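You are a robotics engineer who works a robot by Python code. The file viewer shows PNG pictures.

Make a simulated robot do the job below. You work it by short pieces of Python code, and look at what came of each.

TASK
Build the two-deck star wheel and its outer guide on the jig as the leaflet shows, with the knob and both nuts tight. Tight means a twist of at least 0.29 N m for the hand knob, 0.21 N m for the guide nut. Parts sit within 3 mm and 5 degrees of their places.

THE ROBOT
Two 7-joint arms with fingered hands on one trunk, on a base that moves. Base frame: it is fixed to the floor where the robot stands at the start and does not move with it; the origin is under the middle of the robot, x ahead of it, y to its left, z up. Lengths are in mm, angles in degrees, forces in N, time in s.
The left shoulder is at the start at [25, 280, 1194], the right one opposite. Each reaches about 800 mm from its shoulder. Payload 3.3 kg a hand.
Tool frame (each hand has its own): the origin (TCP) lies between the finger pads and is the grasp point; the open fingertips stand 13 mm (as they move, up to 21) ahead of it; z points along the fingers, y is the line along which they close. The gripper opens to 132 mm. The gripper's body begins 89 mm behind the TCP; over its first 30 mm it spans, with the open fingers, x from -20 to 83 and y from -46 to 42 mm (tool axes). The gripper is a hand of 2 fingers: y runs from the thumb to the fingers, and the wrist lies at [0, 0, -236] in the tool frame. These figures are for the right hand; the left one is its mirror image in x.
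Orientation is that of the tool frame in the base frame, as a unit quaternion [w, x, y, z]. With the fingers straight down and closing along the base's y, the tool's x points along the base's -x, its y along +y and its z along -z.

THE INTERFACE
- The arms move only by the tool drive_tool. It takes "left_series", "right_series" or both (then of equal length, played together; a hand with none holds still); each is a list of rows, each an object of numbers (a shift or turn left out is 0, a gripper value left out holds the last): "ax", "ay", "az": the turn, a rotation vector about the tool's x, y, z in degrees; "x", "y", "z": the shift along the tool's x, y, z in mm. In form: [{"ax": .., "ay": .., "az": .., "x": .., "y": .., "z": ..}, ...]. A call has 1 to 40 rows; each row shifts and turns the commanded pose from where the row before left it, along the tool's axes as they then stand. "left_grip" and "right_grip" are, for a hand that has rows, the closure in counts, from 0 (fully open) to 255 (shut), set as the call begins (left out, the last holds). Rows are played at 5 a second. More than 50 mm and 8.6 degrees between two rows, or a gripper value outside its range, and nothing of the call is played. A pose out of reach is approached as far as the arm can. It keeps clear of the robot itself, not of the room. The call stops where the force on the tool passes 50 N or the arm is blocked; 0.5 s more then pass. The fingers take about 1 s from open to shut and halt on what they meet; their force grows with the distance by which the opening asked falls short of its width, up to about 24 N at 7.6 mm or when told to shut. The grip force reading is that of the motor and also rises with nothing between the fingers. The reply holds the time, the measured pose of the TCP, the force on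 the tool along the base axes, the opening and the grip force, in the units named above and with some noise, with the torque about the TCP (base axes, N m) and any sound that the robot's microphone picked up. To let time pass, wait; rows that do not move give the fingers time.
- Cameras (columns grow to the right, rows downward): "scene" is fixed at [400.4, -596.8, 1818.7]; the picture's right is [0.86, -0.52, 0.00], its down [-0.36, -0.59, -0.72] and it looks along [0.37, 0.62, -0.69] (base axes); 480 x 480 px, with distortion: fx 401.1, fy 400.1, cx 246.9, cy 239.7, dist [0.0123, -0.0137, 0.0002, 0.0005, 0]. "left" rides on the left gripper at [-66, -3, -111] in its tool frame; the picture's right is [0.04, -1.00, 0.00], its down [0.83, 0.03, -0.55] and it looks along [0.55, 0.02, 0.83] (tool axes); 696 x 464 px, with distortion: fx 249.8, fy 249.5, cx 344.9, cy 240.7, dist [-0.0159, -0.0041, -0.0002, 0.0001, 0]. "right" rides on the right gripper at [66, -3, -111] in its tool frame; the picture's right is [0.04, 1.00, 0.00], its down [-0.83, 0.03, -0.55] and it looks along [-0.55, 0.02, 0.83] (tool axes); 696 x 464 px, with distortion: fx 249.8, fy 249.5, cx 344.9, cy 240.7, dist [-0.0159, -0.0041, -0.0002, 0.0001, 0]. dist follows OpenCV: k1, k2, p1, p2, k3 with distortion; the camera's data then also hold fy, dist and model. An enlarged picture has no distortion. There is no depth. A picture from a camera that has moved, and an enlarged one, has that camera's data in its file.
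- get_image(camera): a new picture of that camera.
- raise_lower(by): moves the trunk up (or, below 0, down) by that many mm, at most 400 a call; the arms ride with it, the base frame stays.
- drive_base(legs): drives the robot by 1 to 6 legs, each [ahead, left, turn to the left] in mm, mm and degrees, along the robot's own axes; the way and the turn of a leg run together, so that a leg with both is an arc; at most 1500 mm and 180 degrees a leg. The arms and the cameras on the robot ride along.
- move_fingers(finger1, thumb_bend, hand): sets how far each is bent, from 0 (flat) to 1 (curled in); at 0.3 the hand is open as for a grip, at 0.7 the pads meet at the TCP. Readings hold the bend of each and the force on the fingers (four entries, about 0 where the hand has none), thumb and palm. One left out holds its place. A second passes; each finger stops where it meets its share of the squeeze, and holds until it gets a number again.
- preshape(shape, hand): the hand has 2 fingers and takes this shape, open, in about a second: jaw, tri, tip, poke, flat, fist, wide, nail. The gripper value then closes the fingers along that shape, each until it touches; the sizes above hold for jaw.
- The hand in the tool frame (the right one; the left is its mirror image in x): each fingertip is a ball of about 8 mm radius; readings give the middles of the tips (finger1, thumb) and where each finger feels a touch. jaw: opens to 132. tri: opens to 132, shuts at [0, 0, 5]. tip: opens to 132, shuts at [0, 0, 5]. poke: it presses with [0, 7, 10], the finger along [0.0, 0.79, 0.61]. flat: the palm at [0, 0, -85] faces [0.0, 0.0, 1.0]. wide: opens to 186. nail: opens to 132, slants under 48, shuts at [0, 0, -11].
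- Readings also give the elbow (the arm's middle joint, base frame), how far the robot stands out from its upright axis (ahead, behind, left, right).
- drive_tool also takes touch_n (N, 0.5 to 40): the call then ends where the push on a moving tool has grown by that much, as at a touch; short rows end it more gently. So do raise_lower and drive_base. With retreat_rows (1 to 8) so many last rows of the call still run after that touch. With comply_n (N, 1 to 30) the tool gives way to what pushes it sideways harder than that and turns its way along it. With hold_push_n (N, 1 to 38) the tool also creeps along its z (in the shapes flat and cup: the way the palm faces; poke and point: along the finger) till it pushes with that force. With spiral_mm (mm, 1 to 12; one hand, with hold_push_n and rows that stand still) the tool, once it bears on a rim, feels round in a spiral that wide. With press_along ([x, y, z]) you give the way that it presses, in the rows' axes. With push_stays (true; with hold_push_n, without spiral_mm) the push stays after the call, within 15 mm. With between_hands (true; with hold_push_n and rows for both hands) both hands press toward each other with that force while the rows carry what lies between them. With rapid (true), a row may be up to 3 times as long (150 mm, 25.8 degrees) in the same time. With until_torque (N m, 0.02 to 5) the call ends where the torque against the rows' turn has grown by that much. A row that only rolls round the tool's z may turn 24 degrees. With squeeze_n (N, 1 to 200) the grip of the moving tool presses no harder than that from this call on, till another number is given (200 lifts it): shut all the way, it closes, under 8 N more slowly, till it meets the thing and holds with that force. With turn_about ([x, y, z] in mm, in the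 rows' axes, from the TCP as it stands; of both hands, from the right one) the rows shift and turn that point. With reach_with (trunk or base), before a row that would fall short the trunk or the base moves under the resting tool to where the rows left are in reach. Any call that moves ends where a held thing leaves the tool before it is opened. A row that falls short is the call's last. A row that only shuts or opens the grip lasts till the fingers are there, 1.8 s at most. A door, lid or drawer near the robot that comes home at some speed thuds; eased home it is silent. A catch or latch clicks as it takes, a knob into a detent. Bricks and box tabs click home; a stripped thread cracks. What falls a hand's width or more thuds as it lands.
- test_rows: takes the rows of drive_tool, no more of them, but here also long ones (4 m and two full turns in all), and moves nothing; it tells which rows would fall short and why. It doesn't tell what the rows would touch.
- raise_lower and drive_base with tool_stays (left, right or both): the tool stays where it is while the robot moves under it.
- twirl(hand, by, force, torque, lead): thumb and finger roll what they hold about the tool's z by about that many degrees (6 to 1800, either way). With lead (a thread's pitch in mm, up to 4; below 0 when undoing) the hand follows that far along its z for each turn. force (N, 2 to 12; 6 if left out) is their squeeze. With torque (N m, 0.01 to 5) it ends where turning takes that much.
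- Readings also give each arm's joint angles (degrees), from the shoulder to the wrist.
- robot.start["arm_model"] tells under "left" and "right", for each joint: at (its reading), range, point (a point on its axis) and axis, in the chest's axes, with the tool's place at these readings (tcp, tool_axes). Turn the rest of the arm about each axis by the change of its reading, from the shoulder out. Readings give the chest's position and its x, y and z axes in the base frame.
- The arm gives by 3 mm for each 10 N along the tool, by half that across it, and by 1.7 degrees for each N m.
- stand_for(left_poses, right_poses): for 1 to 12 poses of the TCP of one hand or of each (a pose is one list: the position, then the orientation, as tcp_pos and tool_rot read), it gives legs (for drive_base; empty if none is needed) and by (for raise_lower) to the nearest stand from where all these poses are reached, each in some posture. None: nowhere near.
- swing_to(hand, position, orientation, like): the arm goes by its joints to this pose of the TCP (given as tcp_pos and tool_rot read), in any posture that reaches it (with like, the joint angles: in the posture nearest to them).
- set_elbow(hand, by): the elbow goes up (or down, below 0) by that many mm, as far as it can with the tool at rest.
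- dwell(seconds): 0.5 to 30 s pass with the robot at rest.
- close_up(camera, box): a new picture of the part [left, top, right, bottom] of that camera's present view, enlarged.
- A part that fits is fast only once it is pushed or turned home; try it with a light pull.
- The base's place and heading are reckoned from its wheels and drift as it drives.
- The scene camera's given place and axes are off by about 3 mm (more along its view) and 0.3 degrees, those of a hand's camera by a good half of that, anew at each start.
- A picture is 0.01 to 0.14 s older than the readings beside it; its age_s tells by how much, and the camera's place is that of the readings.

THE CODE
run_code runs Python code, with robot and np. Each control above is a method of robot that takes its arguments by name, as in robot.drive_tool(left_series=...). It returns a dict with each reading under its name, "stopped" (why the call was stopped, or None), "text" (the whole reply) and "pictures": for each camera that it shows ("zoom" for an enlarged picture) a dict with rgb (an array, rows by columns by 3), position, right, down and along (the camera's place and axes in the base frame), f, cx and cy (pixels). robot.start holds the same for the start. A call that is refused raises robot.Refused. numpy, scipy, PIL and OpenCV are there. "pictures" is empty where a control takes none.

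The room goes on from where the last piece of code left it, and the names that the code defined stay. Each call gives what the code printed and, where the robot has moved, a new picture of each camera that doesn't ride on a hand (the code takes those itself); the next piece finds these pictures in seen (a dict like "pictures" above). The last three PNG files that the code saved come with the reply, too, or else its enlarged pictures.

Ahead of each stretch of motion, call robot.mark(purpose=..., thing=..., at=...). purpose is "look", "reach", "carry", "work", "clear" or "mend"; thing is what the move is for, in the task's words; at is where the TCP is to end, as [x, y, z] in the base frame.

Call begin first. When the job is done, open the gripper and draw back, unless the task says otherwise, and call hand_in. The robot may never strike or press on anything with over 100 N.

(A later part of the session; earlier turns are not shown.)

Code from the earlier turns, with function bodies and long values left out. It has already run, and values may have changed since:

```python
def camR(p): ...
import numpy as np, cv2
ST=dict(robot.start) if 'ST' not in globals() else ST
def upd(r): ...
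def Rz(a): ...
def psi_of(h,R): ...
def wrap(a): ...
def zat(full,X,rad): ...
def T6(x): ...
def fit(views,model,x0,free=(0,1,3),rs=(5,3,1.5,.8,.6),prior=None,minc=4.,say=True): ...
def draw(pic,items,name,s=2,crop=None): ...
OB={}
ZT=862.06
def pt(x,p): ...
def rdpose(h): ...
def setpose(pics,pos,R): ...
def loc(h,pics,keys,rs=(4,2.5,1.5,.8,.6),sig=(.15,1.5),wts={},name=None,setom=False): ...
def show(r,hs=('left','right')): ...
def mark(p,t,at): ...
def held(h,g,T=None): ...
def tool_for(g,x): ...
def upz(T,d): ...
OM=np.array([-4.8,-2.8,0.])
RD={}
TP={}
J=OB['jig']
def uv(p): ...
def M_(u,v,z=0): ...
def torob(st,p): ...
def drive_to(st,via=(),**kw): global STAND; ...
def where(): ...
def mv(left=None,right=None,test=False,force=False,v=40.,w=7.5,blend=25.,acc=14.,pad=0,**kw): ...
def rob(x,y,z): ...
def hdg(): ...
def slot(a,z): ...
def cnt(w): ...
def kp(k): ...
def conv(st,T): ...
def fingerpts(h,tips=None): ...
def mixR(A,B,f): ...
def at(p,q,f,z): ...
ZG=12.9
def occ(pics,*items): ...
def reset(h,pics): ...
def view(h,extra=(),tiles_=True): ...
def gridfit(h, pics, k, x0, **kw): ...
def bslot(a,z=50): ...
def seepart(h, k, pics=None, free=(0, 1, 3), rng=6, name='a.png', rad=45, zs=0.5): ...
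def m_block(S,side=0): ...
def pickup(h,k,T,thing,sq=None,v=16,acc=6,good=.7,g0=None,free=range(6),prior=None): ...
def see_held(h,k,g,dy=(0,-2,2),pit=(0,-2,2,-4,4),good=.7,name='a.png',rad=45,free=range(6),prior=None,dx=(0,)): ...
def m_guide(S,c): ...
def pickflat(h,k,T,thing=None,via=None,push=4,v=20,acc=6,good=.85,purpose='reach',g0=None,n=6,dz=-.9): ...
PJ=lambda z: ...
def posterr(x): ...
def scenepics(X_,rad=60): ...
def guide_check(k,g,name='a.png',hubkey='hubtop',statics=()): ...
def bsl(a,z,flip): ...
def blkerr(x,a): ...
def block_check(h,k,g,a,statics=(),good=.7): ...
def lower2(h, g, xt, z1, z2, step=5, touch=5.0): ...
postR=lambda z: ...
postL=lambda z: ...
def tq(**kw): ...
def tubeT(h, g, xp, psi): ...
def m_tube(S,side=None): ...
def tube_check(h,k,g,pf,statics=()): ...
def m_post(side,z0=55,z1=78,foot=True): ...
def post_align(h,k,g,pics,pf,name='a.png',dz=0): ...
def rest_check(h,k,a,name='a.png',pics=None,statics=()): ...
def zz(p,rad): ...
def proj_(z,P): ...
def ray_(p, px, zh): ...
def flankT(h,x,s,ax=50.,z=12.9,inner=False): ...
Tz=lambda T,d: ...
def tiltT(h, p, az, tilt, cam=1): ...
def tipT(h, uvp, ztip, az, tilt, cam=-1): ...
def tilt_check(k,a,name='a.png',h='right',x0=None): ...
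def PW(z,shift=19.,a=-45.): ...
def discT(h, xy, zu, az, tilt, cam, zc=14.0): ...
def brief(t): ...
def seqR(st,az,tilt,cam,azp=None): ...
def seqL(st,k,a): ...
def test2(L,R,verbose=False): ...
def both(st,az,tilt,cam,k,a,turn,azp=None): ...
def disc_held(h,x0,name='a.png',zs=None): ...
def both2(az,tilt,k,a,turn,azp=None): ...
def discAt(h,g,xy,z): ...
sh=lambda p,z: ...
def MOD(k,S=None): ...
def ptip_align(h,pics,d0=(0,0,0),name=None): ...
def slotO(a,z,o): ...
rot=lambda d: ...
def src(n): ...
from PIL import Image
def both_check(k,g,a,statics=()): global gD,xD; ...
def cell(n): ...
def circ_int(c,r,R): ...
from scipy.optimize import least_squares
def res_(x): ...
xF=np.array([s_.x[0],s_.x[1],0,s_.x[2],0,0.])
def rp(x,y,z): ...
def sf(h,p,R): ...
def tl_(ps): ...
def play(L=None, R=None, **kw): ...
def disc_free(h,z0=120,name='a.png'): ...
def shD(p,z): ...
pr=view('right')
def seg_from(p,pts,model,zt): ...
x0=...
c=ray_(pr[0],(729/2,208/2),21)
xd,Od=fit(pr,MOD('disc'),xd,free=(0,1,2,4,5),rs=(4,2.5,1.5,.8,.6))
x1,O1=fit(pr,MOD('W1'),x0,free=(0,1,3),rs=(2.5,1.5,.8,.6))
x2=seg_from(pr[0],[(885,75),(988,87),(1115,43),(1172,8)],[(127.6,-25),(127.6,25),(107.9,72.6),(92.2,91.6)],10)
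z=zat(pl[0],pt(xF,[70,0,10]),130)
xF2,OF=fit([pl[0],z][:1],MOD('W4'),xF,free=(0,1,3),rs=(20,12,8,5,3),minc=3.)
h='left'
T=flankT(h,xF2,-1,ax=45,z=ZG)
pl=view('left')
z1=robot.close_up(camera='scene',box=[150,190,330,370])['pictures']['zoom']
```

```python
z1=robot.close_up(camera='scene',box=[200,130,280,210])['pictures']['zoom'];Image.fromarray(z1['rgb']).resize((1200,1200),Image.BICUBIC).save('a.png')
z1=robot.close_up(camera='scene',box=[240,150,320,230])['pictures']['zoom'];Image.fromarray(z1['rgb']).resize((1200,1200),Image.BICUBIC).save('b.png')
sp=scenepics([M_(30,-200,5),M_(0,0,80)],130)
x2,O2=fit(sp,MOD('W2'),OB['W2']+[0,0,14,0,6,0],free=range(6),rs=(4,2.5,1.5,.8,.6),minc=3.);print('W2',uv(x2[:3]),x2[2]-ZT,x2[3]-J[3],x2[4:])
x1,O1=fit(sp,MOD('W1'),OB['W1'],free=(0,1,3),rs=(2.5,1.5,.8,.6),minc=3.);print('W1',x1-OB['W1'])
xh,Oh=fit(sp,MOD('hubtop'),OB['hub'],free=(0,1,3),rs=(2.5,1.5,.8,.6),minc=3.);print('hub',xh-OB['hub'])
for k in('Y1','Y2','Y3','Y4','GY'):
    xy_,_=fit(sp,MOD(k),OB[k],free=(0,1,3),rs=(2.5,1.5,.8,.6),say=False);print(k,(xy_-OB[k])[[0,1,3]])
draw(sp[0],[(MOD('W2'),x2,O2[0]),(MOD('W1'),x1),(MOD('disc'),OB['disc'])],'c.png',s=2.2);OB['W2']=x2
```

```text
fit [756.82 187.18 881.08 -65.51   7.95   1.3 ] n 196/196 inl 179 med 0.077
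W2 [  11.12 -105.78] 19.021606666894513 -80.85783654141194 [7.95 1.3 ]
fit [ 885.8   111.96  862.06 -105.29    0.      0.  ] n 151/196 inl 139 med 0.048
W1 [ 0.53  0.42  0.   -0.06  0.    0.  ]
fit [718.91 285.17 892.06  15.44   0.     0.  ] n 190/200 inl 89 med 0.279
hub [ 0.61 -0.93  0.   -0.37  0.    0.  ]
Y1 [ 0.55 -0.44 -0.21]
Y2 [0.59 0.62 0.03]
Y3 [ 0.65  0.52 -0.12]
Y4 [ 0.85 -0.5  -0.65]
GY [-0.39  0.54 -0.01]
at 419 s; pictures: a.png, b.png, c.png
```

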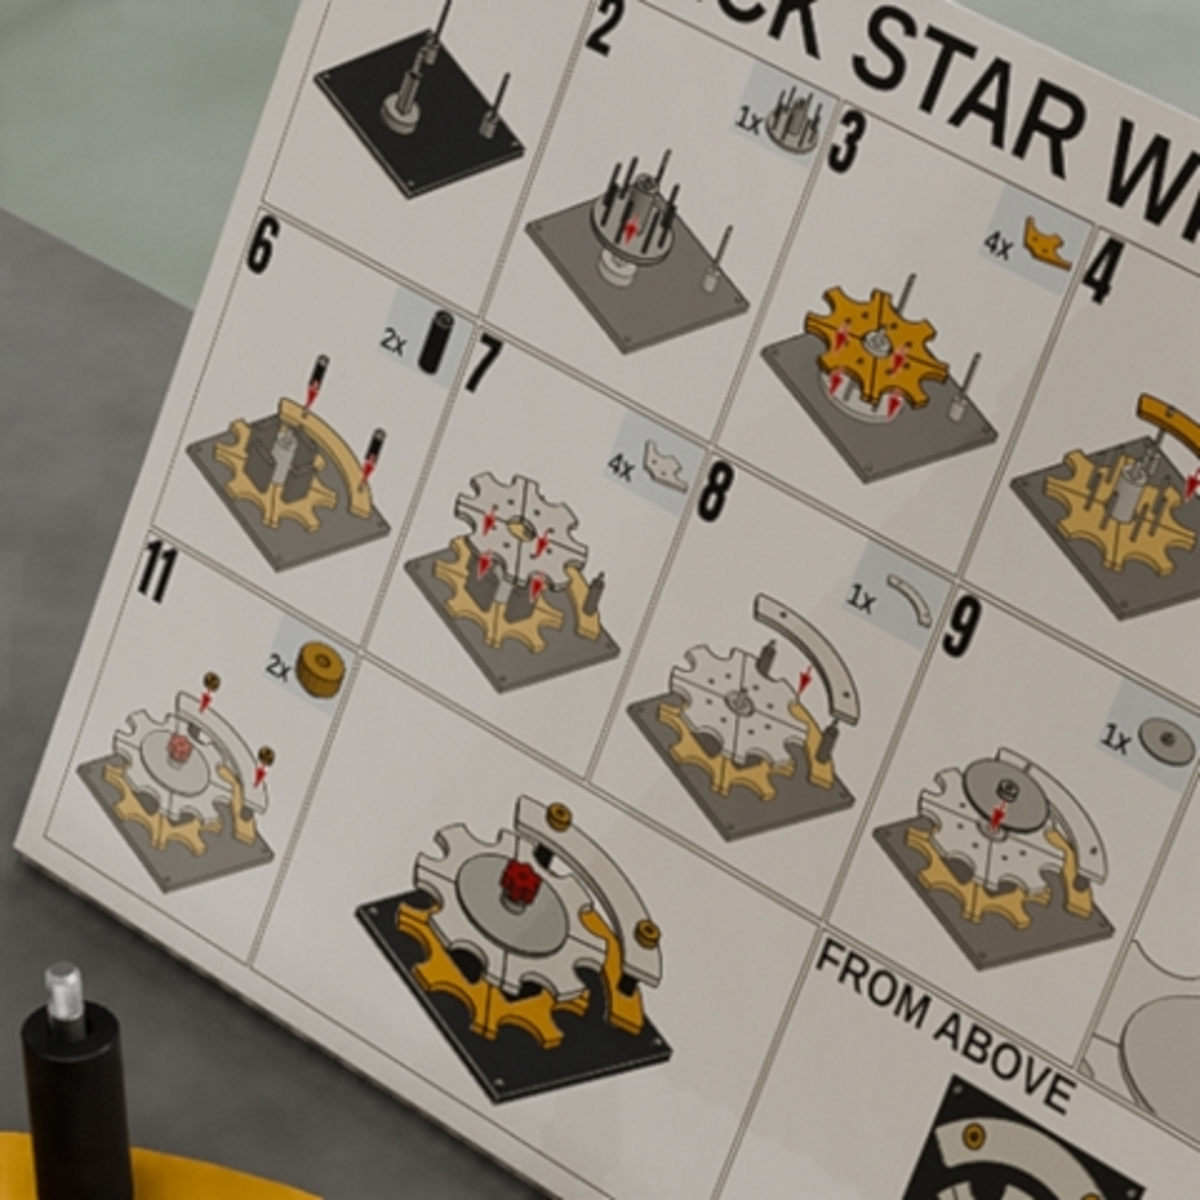

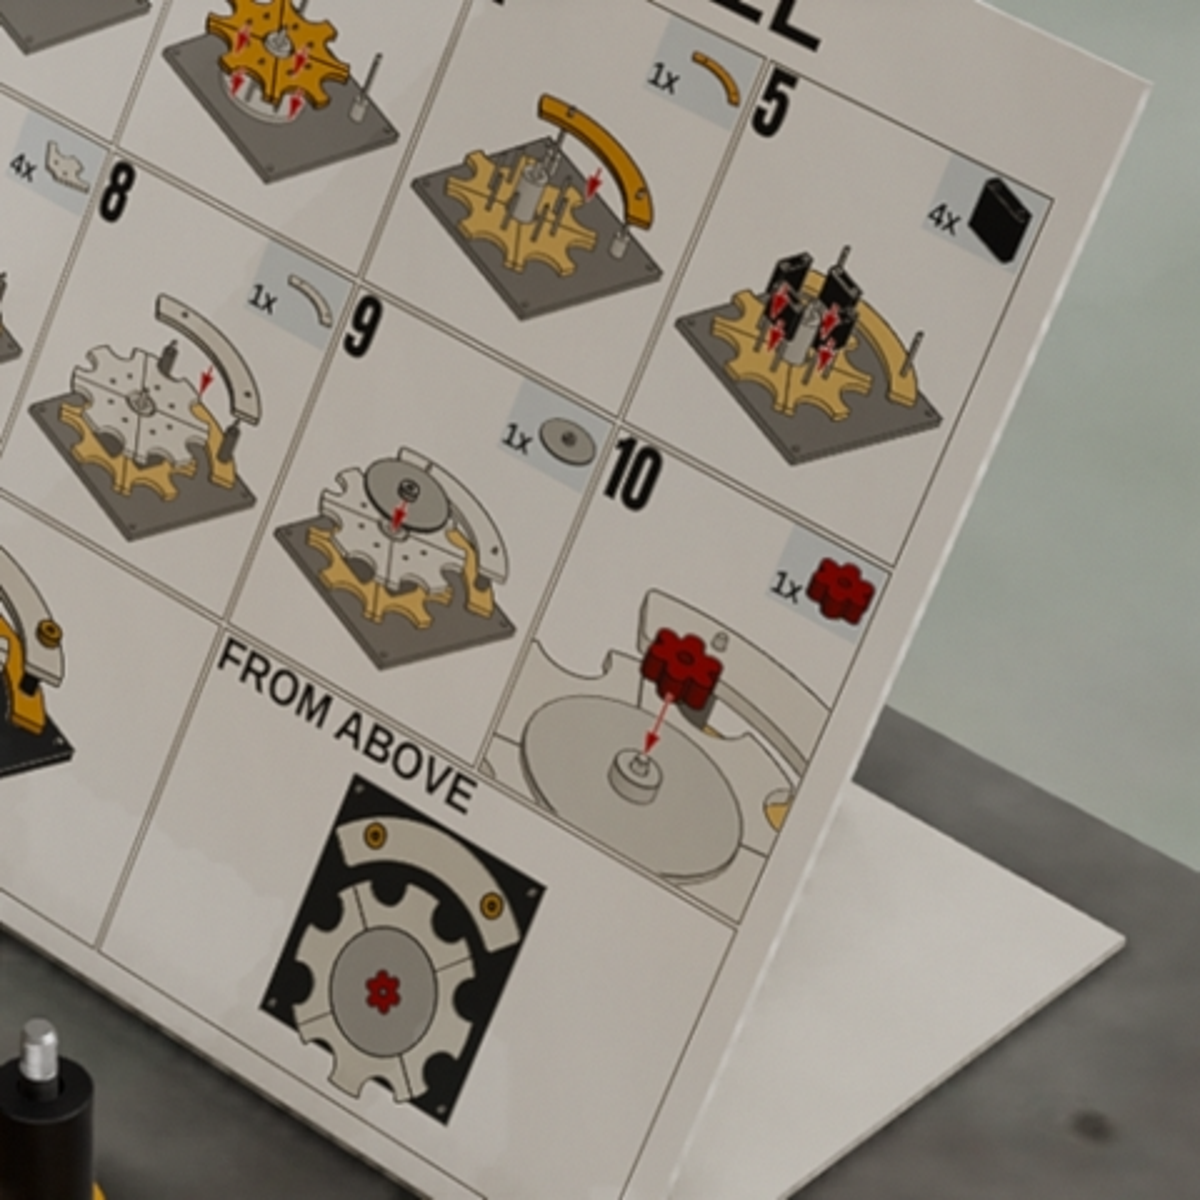

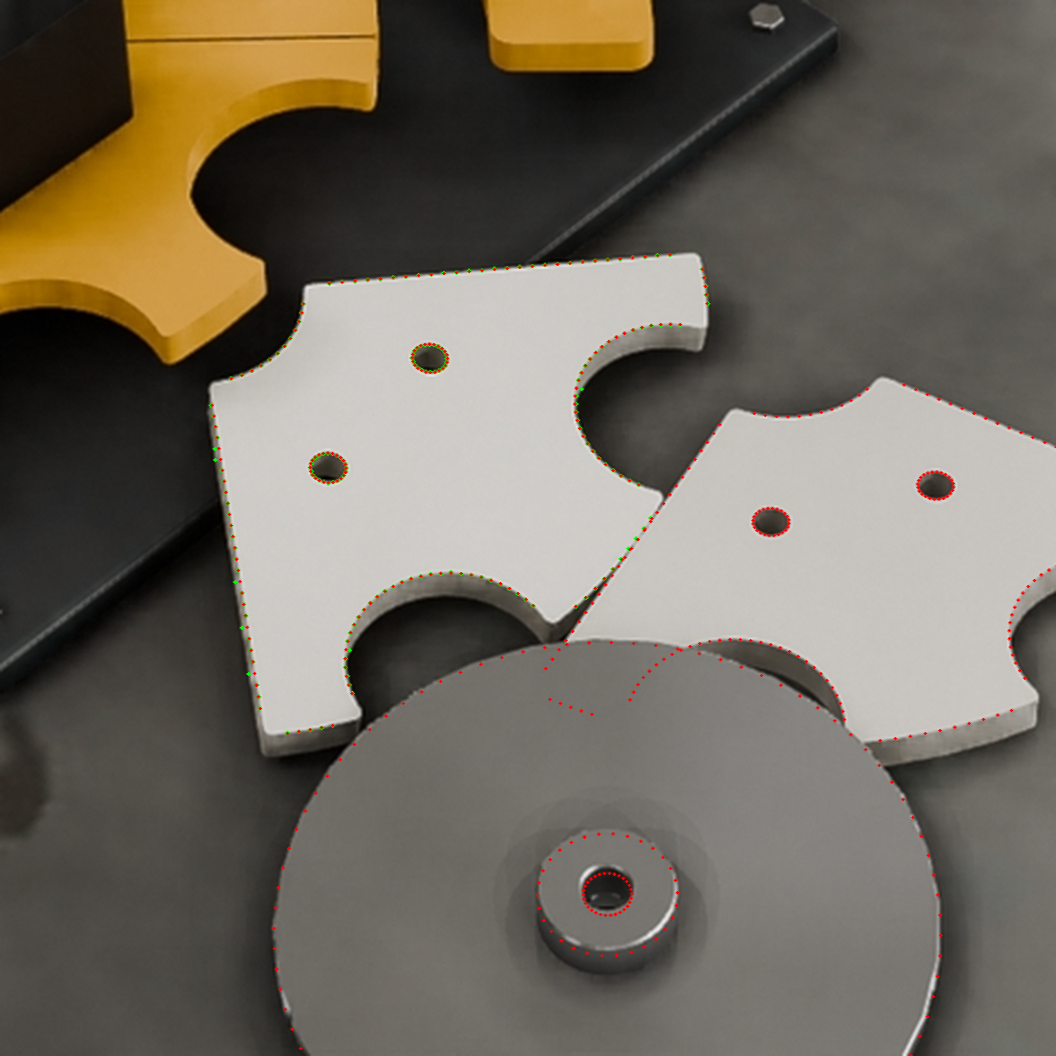

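```python
spF=sp;prF=pr
CH0=ST['chest position'][2]
mark('mend','white segment',T[0])
r=upd(robot.raise_lower(by=-400));show(r);print(ST['chest position'],ST['stands out'])
assert not r['stopped']
r=upd(robot.raise_lower(by=-175));show(r);print(ST['chest position'],ST['stands out'],ST['trunk travel left (down, up)'])
for h in('left','right'):TP[h]=rdpose(h)
h='left';pl=view(h);reset(h,pl);occ(pl)
x,O=fit(pl,MOD('W4'),OB['W4'],free=(0,1,3),rs=(16,10,6,4,2,1),minc=3.);x,O=fit(pl,MOD('W4'),x,free=(0,1,2,3),rs=(2,1.2,.8),minc=3.);print(x-OB['W4'])
draw(pl[0],[(MOD('W4'),x,O[0])],'a.png',s=2)
```

```text
t 424.6 stopped: None
left [146.53 654.85 580.8 ] psi 113.1 F [0.3, 0.7, -0.1] T [-0.01, -0.01, -0.05] w 107.3 gf 0.0 tips [[-0.3, 61.8, 4.7], [-0.2, -63.6, 4.9]] ff [0.0, 0.0] q [111, 79, -108, 145, -84, -6, -18]
right [422.31  16.84 646.5 ] psi 116.7 F [-0.5, -1.1, -0.2] T [-0.01, -0.05, 0.04] w 109.4 gf 0.0 tips [[0.3, 63.1, 5.0], [-0.4, -63.8, 4.7]] ff [0.0, 0.1] q [120, 52, -101, 136, -84, 10, 164]
  > stops so far: 1, the hardest at 53 N
[72.4, 218.3, 911.4] [400.0, 295.0, 624.0, 556.0]
t 427.3 stopped: None
left [116.37 646.19 371.1 ] psi 113.1 F [-0.3, 0.2, 0.9] T [0.0, -0.01, 0.01] w 107.3 gf 0.1 tips [[-0.3, 61.8, 4.7], [-0.2, -63.6, 4.9]] ff [0.1, 0.0] q [107, 79, -105, 144, -84, -6, -19]
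right [416.1   15.85 456.3 ] psi 116.8 F [0.1, -0.2, -1.1] T [0.01, 0.01, 0.02] w 109.4 gf 0.1 tips [[0.3, 63.1, 5.0], [-0.4, -63.8, 4.7]] ff [0.0, 0.0] q [132, 53, -104, 145, -81, 10, 170]
  > stops so far: 1, the hardest at 53 N
  > the left hand was carried 31.0 mm aside
[113.1, 230.8, 741.4] [395.0, 295.0, 624.0, 562.0] [-21.0, 740.0]
fit [198.42 621.94   0.   150.29   0.     0.  ] n 196/196 inl 123 med 0.181
fit [198.2  622.35   2.35 150.3    0.     0.  ] n 196/196 inl 183 med 0.072
[ 0.71 -1.19  2.35  0.18  0.    0.  ]
at 427 s; pictures: scene, a.png
```

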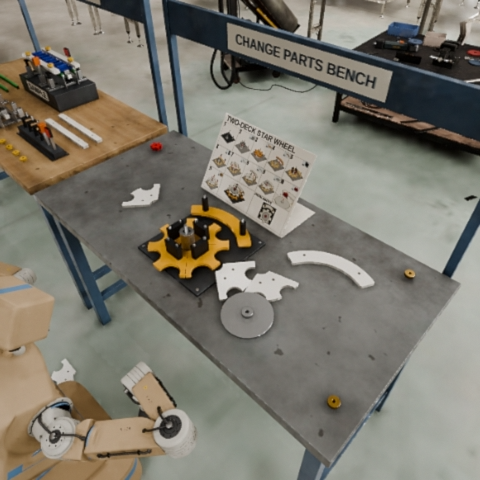

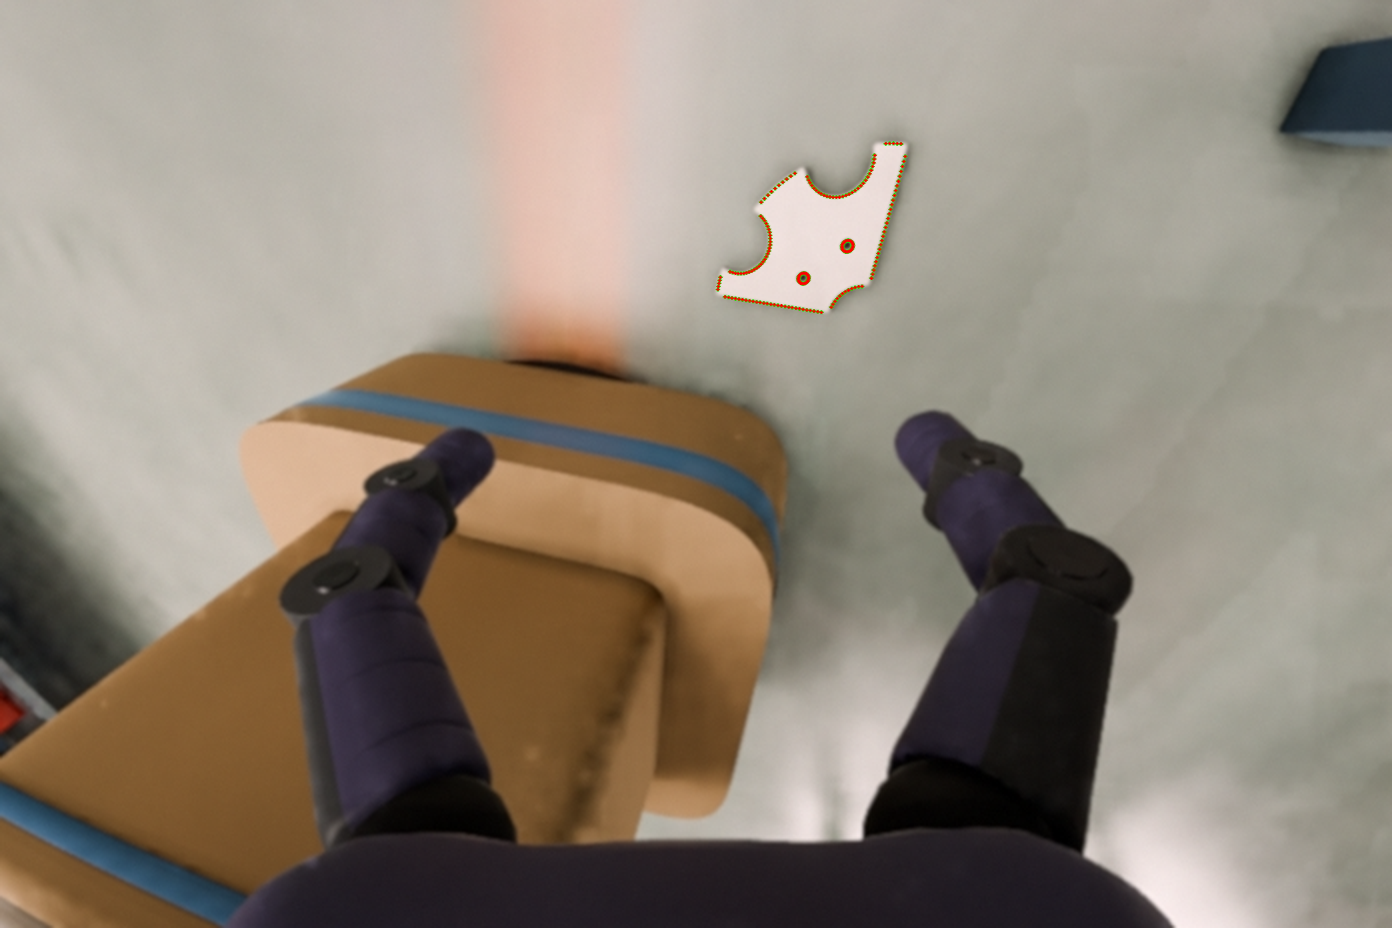

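```python
OB['W4']=x.copy();OB['W4'][2]=1.
T=flankT(h,OB['W4'],-1,ax=43,z=ZG)
print(tq(left=[upz(T,120),upz(T,40),upz(T,-4)],v=36,acc=9))
mark('mend','white segment',T[0])
r=mv(left=[upz(T,130),upz(T,40)],v=40,acc=9,left_grip=cnt(110))
pics=seepart(h,'W4',rad=110,zs=3.)
print(TP[h][0],RD[h][0],OB['W4'],ST['trunk travel left (down, up)'],ST['chest axes'])
```

```text
(True, '15 rows; every row is in reach')
13 rows t 431.0 stopped: None
left [139.2  664.39  52.8 ] psi 111.6 F [0.4, -0.3, 0.2] T [0.04, -0.03, 0.01] w 109.0 gf 0.0 tips [[-0.5, 62.6, 4.8], [-0.5, -63.8, 5.0]] ff [0.1, 0.0] q [60, 47, -121, 75, -13, -19, -60]
  > left joints allow a turn about the tool's z of: [130.0, -360.0]
  > stops so far: 1, the hardest at 53 N
W4 [197.24 621.16   1.54 150.29   0.     0.  ] inl 186/196 moved [-0.96 -1.18  0.54 -0.01  0.    0.  ]
[139.66 664.56  52.22] [139.66 664.56  52.76] [197.24 621.16   1.   150.29   0.     0.  ] [-21.0, 740.0] [[0.8723, 0.2771, -0.403], [-0.3029, 0.953, -0.0003], [0.384, 0.1223, 0.9152]]
at 431 s; pictures: scene, a.png
```

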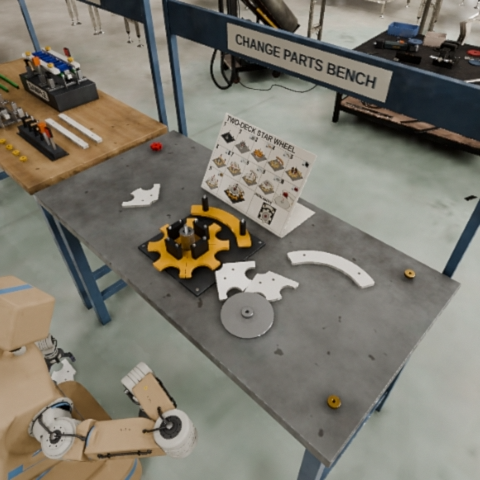

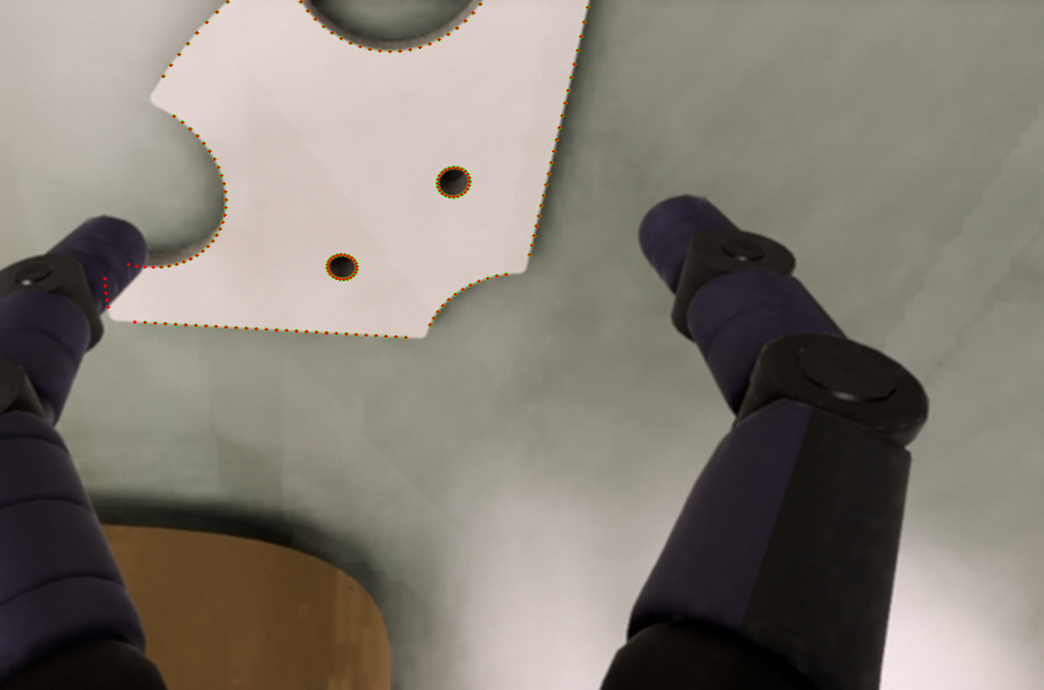

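```python
T=flankT(h,OB['W4'],-1,ax=43,z=ZG)
x,gW4,pics=pickflat(h,'W4',T,thing='white segment',via=[upz(T,18)],v=12,acc=4,purpose='mend')
def tipsin(h,x):
    R_,t_=T6(x);Q=np.array([R_.T@(TP[h][0]+TP[h][1]@np.array(q)-t_) for q in ST[h+'_fingertips']]);d=Q[0,:2]-Q[1,:2];d/=np.linalg.norm(d)
    c=np.array([74.75,0])-Q[1,:2];print('tips in part',Q[0].round(1),Q[1].round(1),'COM off the grip line %.1f'%(d[0]*c[1]-d[1]*c[0]));return Q
tipsin(h,x)
```

```text
7 rows t 432.7 stopped: None
left [140.31 664.77  13.3 ] psi 111.6 F [0.1, 0.9, 0.3] T [-0.02, 0.01, 0.0] w 109.0 gf 0.1 tips [[-0.5, 62.6, 4.8], [-0.5, -63.8, 5.0]] ff [0.0, 0.0] q [55, 39, -120, 60, -10, -13, -59]
  > left joints allow a turn about the tool's z of: [130.0, -360.0]
  > stops so far: 1, the hardest at 53 N
t 435.7 stopped: None
left [139.91 664.67  13.2 ] psi 111.7 F [0.4, 0.2, 5.0] T [-0.06, 0.1, -0.01] w 79.4 gf 24.1 tips [[-0.7, 46.6, 5.2], [-0.8, -51.0, 5.0]] ff [26.8, 23.0] q [55, 39, -120, 60, -11, -12, -59]
  > left_mean force: [0.17, -0.37, 3.94]
  > left_touch: [[0.5, 44.3, 6.6], [-0.9, -46.7, 4.1]]
  > right_mean force: [0.0, 0.04, 0.07]
  > left joints allow a turn about the tool's z of: [130.0, -360.0]
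  > stops so far: 1, the hardest at 53 N
fit [200.41 623.42   1.18 150.49  -0.03   0.02] inl 152/156 start (0, 0, 0, 0) above bench -860.88 origin in tool [ 59.74 -40.94  12.44]
TCP over the underside 12.7
tips in part [102.   30.2   7.6] [ 40.8 -45.8   7.5] COM off the grip line 2.3
at 436 s; pictures: scene, a.png
```

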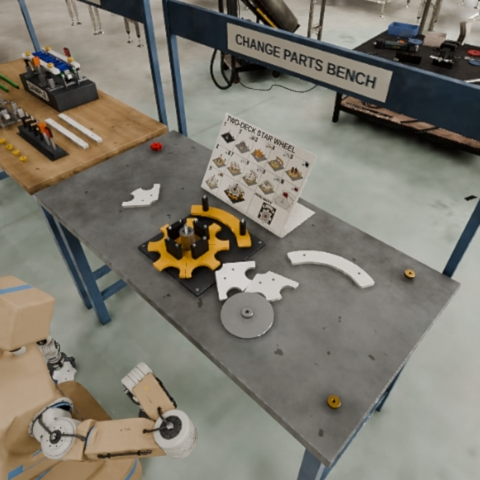

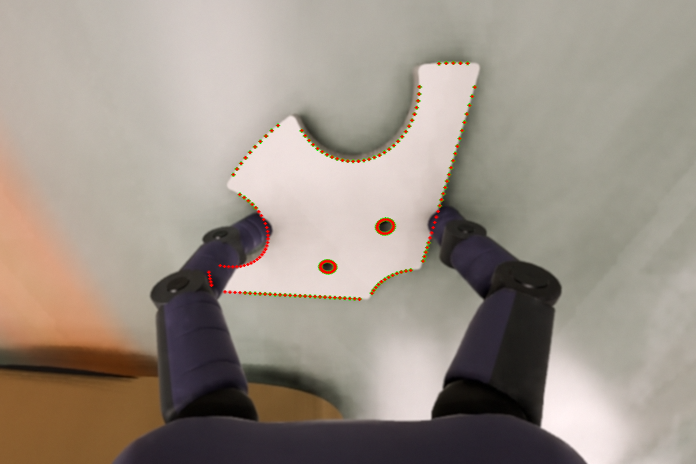

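```python
def held_check(h,k,g,name='a.png',statics=(),**kw):
    pics=view(h);reset(h,pics);occ(pics)
    kw.setdefault('dy',(0,-2,2));kw.setdefault('pit',(0,-3,3,-6,6));kw.setdefault('good',.85)
    x,g,Oy=gridfit(h,pics,k,held(h,g),**kw);tipsin(h,x)
    if name:draw(pics[0],[(MOD(k),x,Oy)]+[(MOD(s),OB['hub' if s=='hubtop' else s]) for s in statics],name,s=2)
    return x,g,pics
mark('mend','white segment',tool_for(gW4,slot(180,100))[0])
r=mv(left=[upz(TP[h],240)],v=40,acc=8)
x,gW4,pics=held_check(h,'W4',gW4)
```

```text
11 rows t 438.3 stopped: None
left [137.11 664.72 252.7 ] psi 111.2 F [-0.5, -1.1, -0.7] T [-0.03, -0.02, 0.03] w 79.4 gf 24.1 tips [[-0.7, 46.6, 5.2], [-0.8, -51.0, 5.0]] ff [23.4, 23.0] q [85, 78, -116, 127, -45, -34, -50]
  > left_touch: [[-0.7, 42.8, 5.0], [-0.8, -46.9, 5.3]]
  > left joints allow a turn about the tool's z of: [120.0, -220.0]
  > stops so far: 1, the hardest at 53 N
fit [197.63 623.35 239.8  150.15  -0.16  -0.51] inl 140/156 start (0, 0, 0, 0) above bench -622.26 origin in tool [ 59.53 -41.04  13.2 ]
tips in part [102.   30.3   7.8] [ 40.7 -45.7   7.9] COM off the grip line 2.2
at 438 s; pictures: scene, a.png
```

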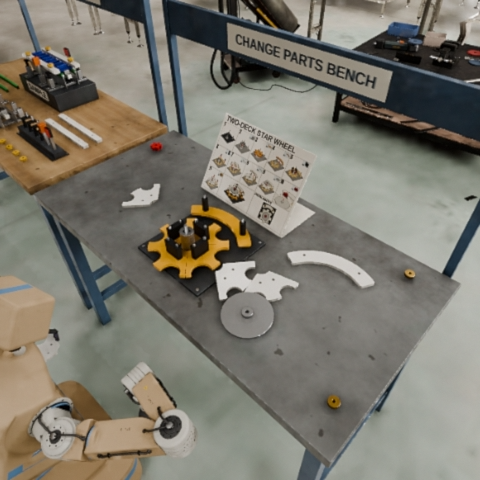

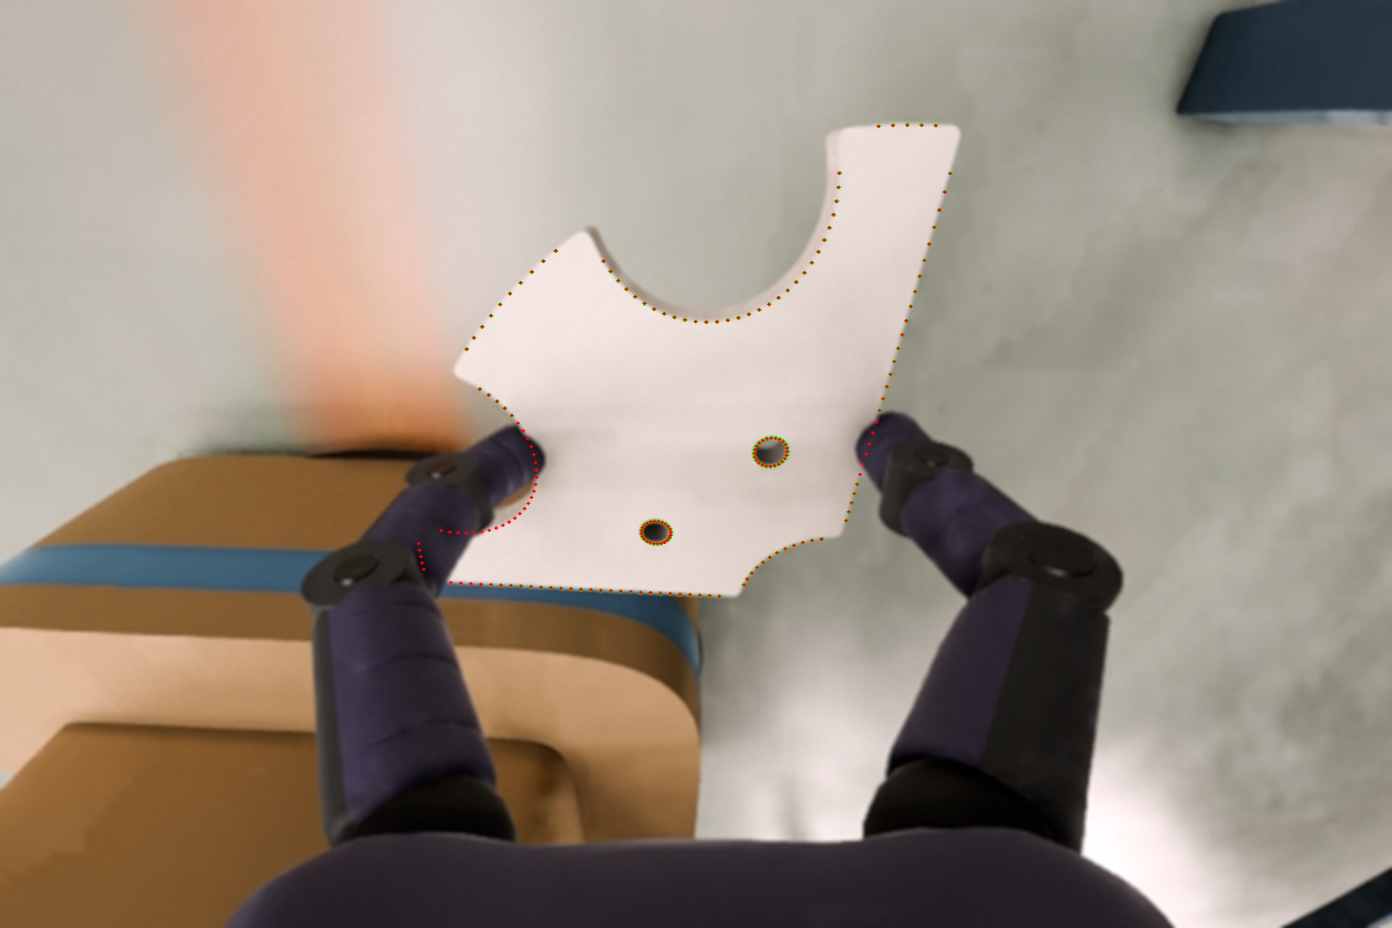

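```python
r=upd(robot.raise_lower(by=400));show(r);print(ST['chest position'],ST['stands out'])
for h_ in('left','right'):TP[h_]=rdpose(h_)
x,gW4,pics=held_check(h,'W4',gW4)
assert not r['stopped'] and ST['left_grip_force']>20
r=upd(robot.raise_lower(by=175));show(r);print(ST['chest position'],ST['stands out'],ST['trunk travel left (down, up)'])
for h_ in('left','right'):TP[h_]=rdpose(h_)
x,gW4,pics=held_check(h,'W4',gW4)
```

```text
t 443.9 stopped: None
left [137.81 665.11 651.7 ] psi 111.2 F [-0.7, -0.8, -0.7] T [0.0, 0.01, 0.02] w 79.4 gf 24.1 tips [[-0.7, 46.6, 5.2], [-0.8, -51.0, 5.0]] ff [23.2, 23.0] q [46, 70, -82, 114, -61, -28, -50]
right [418.58  15.21 853.7 ] psi 116.8 F [0.1, -0.1, 0.2] T [0.01, 0.01, -0.01] w 109.4 gf 0.1 tips [[0.3, 63.1, 5.0], [-0.4, -63.8, 4.7]] ff [0.0, 0.0] q [106, 48, -103, 123, -84, 10, 154]
  > left_touch: [[0.1, 42.7, 5.0], [-0.7, -47.2, 5.4]]
  > stops so far: 1, the hardest at 53 N
[42.3, 209.4, 1139.6] [395.0, 296.0, 611.0, 544.0]
fit [198.04 623.96 638.9  150.14  -0.37  -0.42] inl 144/156 start (0, 0, 0, 0) above bench -223.16 origin in tool [ 59.36 -41.13  13.44]
tips in part [102.   30.3   7.7] [ 40.6 -45.6   7.9] COM off the grip line 2.1
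t 446.5 stopped: None
left [139.02 665.29 827.1 ] psi 111.2 F [-0.2, 0.1, -1.7] T [0.01, 0.03, 0.02] w 79.4 gf 24.5 tips [[-0.7, 46.6, 5.2], [-0.8, -51.0, 5.0]] ff [23.3, 23.0] q [32, 67, -64, 111, -68, -29, -53]
right [ 415.99   15.36 1028.4 ] psi 116.9 F [0.4, 0.4, 0.2] T [0.03, 0.0, 0.03] w 109.4 gf 0.2 tips [[0.3, 63.1, 5.0], [-0.4, -63.8, 4.7]] ff [0.0, 0.1] q [104, 47, -103, 121, -84, 10, 152]
  > left_touch: [[-0.2, 43.6, 4.3], [-0.8, -47.0, 4.1]]
  > stops so far: 1, the hardest at 53 N
[35.2, 206.9, 1314.5] [395.0, 296.0, 610.0, 541.0] [-596.0, 165.0]
fit [199.13 624.26 814.69 150.12  -0.22  -0.45] inl 140/156 start (0, 0, 0, 0) above bench -47.37 origin in tool [ 59.33 -41.16  13.45]
tips in part [102.   30.3   7.8] [ 40.6 -45.6   7.9] COM off the grip line 2.1
at 446 s; pictures: scene, a.png
```

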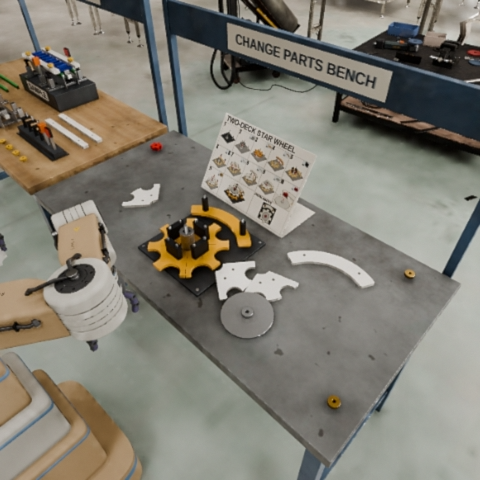

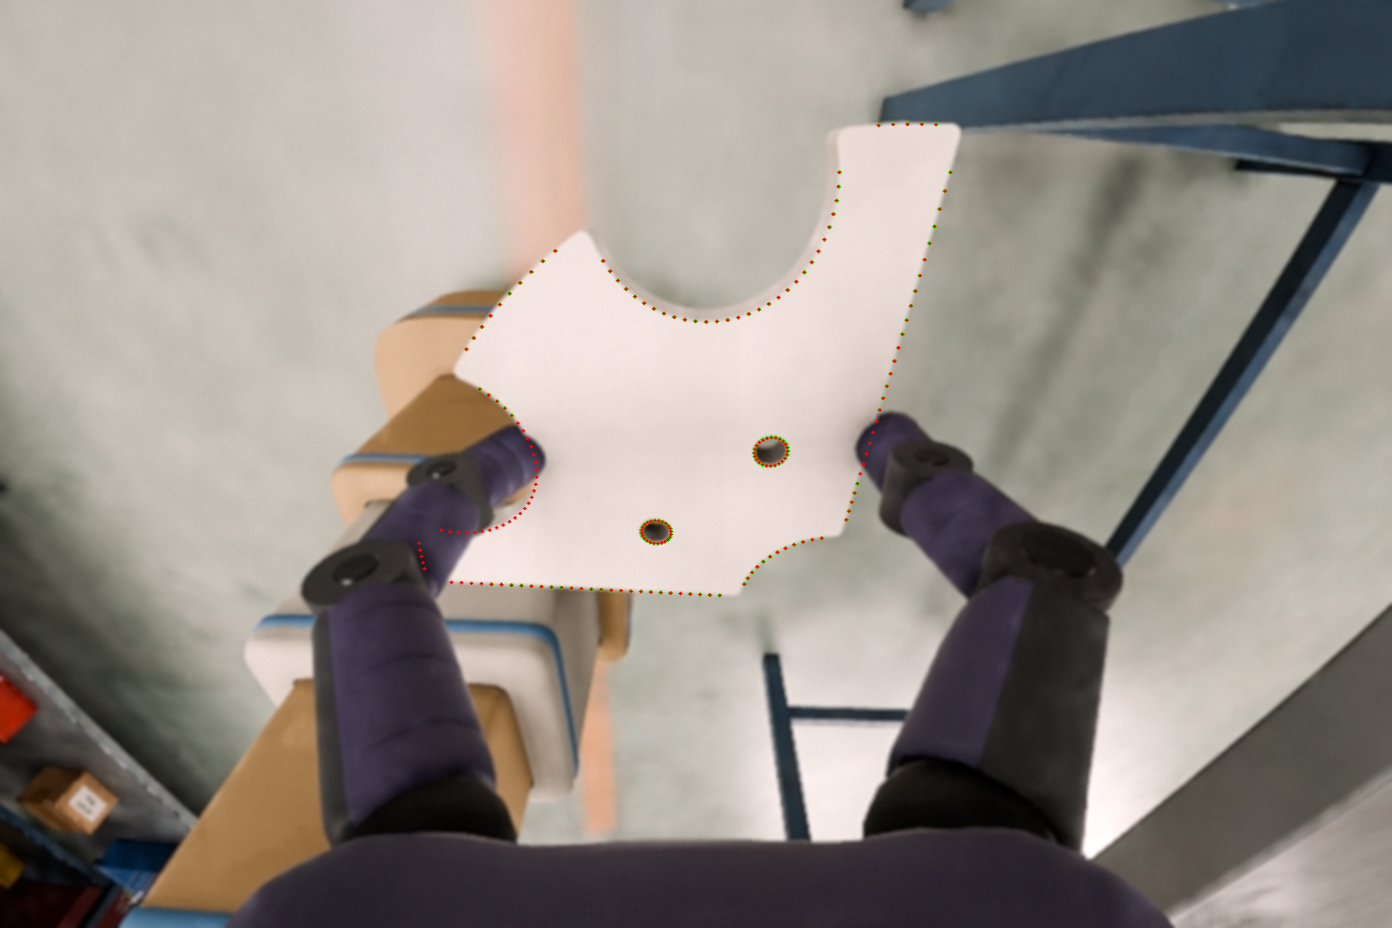

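```python
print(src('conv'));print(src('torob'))
stL=(-365,-70,0.)
def cv(st,Ts):return [conv(st,T) for T in Ts]
def hands_gap(TL,TR,tl=None,tr=None):
    A=fingerpts('left',tl);B=fingerpts('right',tr);a=A[:,:3]@TL[1].T+TL[0];b=B[:,:3]@TR[1].T+TR[0]
    return (np.linalg.norm(a[:,None]-b[None],axis=2)-A[:,3,None]-B[None,:,3]).min()
CL=[[0,9,5],[0,-9,5]]
g=gW4;SN=tool_for(g,slot(180,100));PW3=lambda z,sh_=8.,a=137.:PW(z,sh_,a)
T3=flankT('left',OB['W3'],-1,ax=43);P3=flankT('left',PW3(110),-1,ax=43)
print('psi',psi_of('left',SN[1]),psi_of('left',T3[1]),psi_of('left',P3[1]),uv(SN[0]),uv(T3[0]),uv(P3[0]))
for az,tl in[(-70,50),(-80,55),(-65,60)]:
    HD=tipT('right',(-49,-24),110,az,tl,cam=1);RDY=tipT('right',(-25,-92),165,az,tl,cam=1)
    Ls=[upz(SN,62),upz(SN,15),SN,SN,upz(SN,50),(at(SN[0],T3[0],.5,160),mixR(SN[1],T3[1],.5)),upz(T3,45),T3,upz(T3,50),(at(P3[0],T3[0],.5,160),mixR(P3[1],T3[1],.5)),upz(P3,30),P3,upz(P3,50)]
    Rs=[RDY,RDY,upz(HD,15),HD]
    print(az,tl,test2(cv(stL,Ls),cv(stL,Rs)),'gaps %.0f %.0f'%(hands_gap(SN,HD,None,CL),hands_gap(P3,HD,None,CL)))
```

```text
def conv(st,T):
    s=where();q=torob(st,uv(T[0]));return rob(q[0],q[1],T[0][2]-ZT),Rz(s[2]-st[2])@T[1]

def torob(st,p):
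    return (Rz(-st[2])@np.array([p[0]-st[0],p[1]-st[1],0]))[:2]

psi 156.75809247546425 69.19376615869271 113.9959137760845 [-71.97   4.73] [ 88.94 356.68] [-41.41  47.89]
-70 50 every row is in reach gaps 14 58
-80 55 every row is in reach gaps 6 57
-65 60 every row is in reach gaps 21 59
at 446 s; pictures: scene
```

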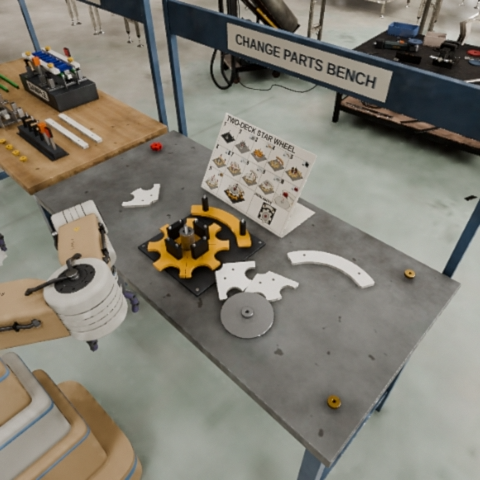

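```python
azH,tlH=-65,58
RDY=tipT('right',(-22,-100),170,azH,tlH,cam=1)
Lr=conv(stL,upz(SN,64));Rr=conv(stL,RDY);p0=TP['left']
wl=[(at(p0[0],Lr[0],.25,110),mixR(p0[1],Lr[1],.3)),Lr]
print(tq(left=wl,right=[Rr],v=36,acc=8),hands_gap(Lr,Rr,None,CL))
Pm=MOD('W4')[0]@g[0].T+g[1];Q=np.array([torob(where(),uv(q)) for q in Pm@Lr[1].T+Lr[0]]);print('plate x range',Q[:,0].min(),Q[:,0].max())
mark('mend','white segment',SN[0])
r=mv(left=wl,right=[Rr],v=36,acc=8,right_grip=248)
print(ST['stands out'],TP['left'][0][2]-ZT,RD['left'][0][2]-ZT,RD['right'][0][2]-ZT)
x,gW4,pics=held_check('left','W4',gW4)
```

```text
(True, '17 rows; every row is in reach') 83.75320760921099
plate x range 235.16912111107257 341.6819866070999
17 rows t 451.0 stopped: None
left [ 289.52  366.36 1040.1 ] psi 158.1 F [-0.4, -0.2, -0.7] T [0.03, 0.01, -0.01] w 79.3 gf 23.8 tips [[-0.7, 46.6, 5.2], [-0.8, -51.0, 5.0]] ff [22.7, 22.4] q [110, 3, -105, 114, -69, 12, 72]
right [ 372.03  276.48 1044.1 ] psi 131.1 F [0.0, 0.3, 0.1] T [0.01, 0.0, 0.0] w 3.4 gf 0.0 tips [[-0.1, 8.9, 5.1], [0.6, -10.8, 3.6]] ff [0.0, 0.0] q [81, 31, -96, 87, -44, 40, 132]
  > left_touch: [[0.0, 43.0, 5.3], [-0.8, -47.9, 4.0]]
  > left joints allow a turn about the tool's z of: [250.0, -100.0]
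  > right joints allow a turn about the tool's z of: [60.0, -330.0]
  > stops so far: 1, the hardest at 53 N
[489.0, 295.0, 339.0, 472.0] 176.9398182693567 -34.1190581724843 185.29061359929983
fit [ 360.92  381.44 1026.99 -162.9    -0.07   -0.2 ] inl 142/155 start (0, 0, 0, 0) above bench 164.93 origin in tool [ 59.66 -41.27  13.83]
tips in part [102.3  30.2   7.9] [ 40.9 -45.7   7.9] COM off the grip line 2.5
at 451 s; pictures: scene, a.png
```

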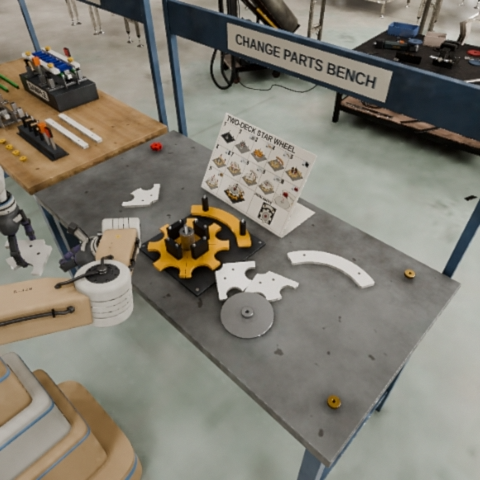

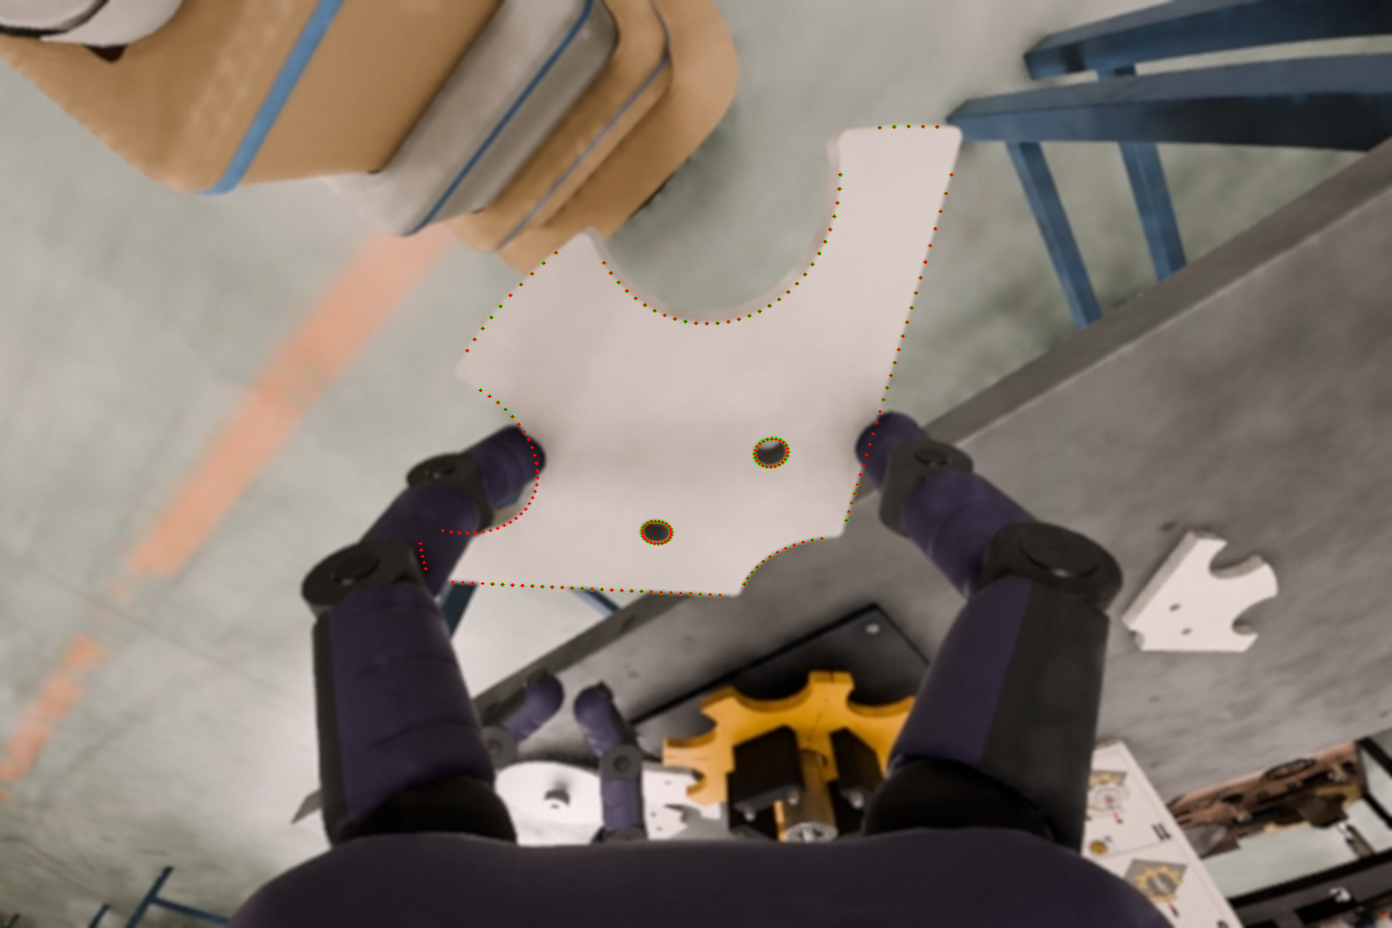

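```python
mark('mend','white segment',SN[0])
drive_to(stL)
h='left';pl=view(h);reset(h,pl);occ(pl,('W4',held(h,gW4)))
O=loc(h,pl,['W3','Y1','Y4','Y3','plate','GY'],rs=(10,7,4,2.5,1.5,.8,.6),sig=(.5,8),setom=True,name='a.png');TP['right']=rdpose('right');print(where(),OM)
```

```text
[[318.1, -182.5, -1.23]] now at [-366.91  -70.26   -0.27]
t 454.4 stopped: None
left [ 649.49  266.34 1038.6 ] psi 156.6 F [-0.2, -0.2, -0.8] T [0.02, -0.03, 0.01] w 79.3 gf 23.8 tips [[-0.7, 46.6, 5.2], [-0.8, -51.0, 5.0]] ff [22.7, 22.4] q [110, 3, -105, 114, -69, 12, 72]
right [ 729.59  175.8  1044.3 ] psi 129.5 F [-0.1, 0.3, -0.3] T [-0.03, 0.0, -0.02] w 3.7 gf 0.1 tips [[0.2, 9.8, 5.5], [0.6, -10.8, 3.6]] ff [0.1, 0.1] q [81, 31, -95, 87, -44, 40, 132]
  > left_touch: [[-0.8, 43.5, 5.0], [-1.1, -47.0, 5.1]]
  > stops so far: 1, the hardest at 53 N
loc left [ 647.14  266.6  1039.9 ] psi 156.37 lean [ 0.66 -0.29] | -readings [-2.17  1.03  0.72] [-0.08 -0.12 -0.27] | -planned [-2.17  1.03  0.72] | {'W3': (21, 0.14), 'Y1': (59, 0.7), 'Y4': (39, 0.48), 'Y3': (0, None), 'plate': (108, 0.1), 'GY': (78, 0.08)}
OM [-3.89 -3.91 -1.29]
[-369.04  -67.28   -0.54] [-3.89 -3.91 -1.29]
at 454 s; pictures: scene, a.png
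```

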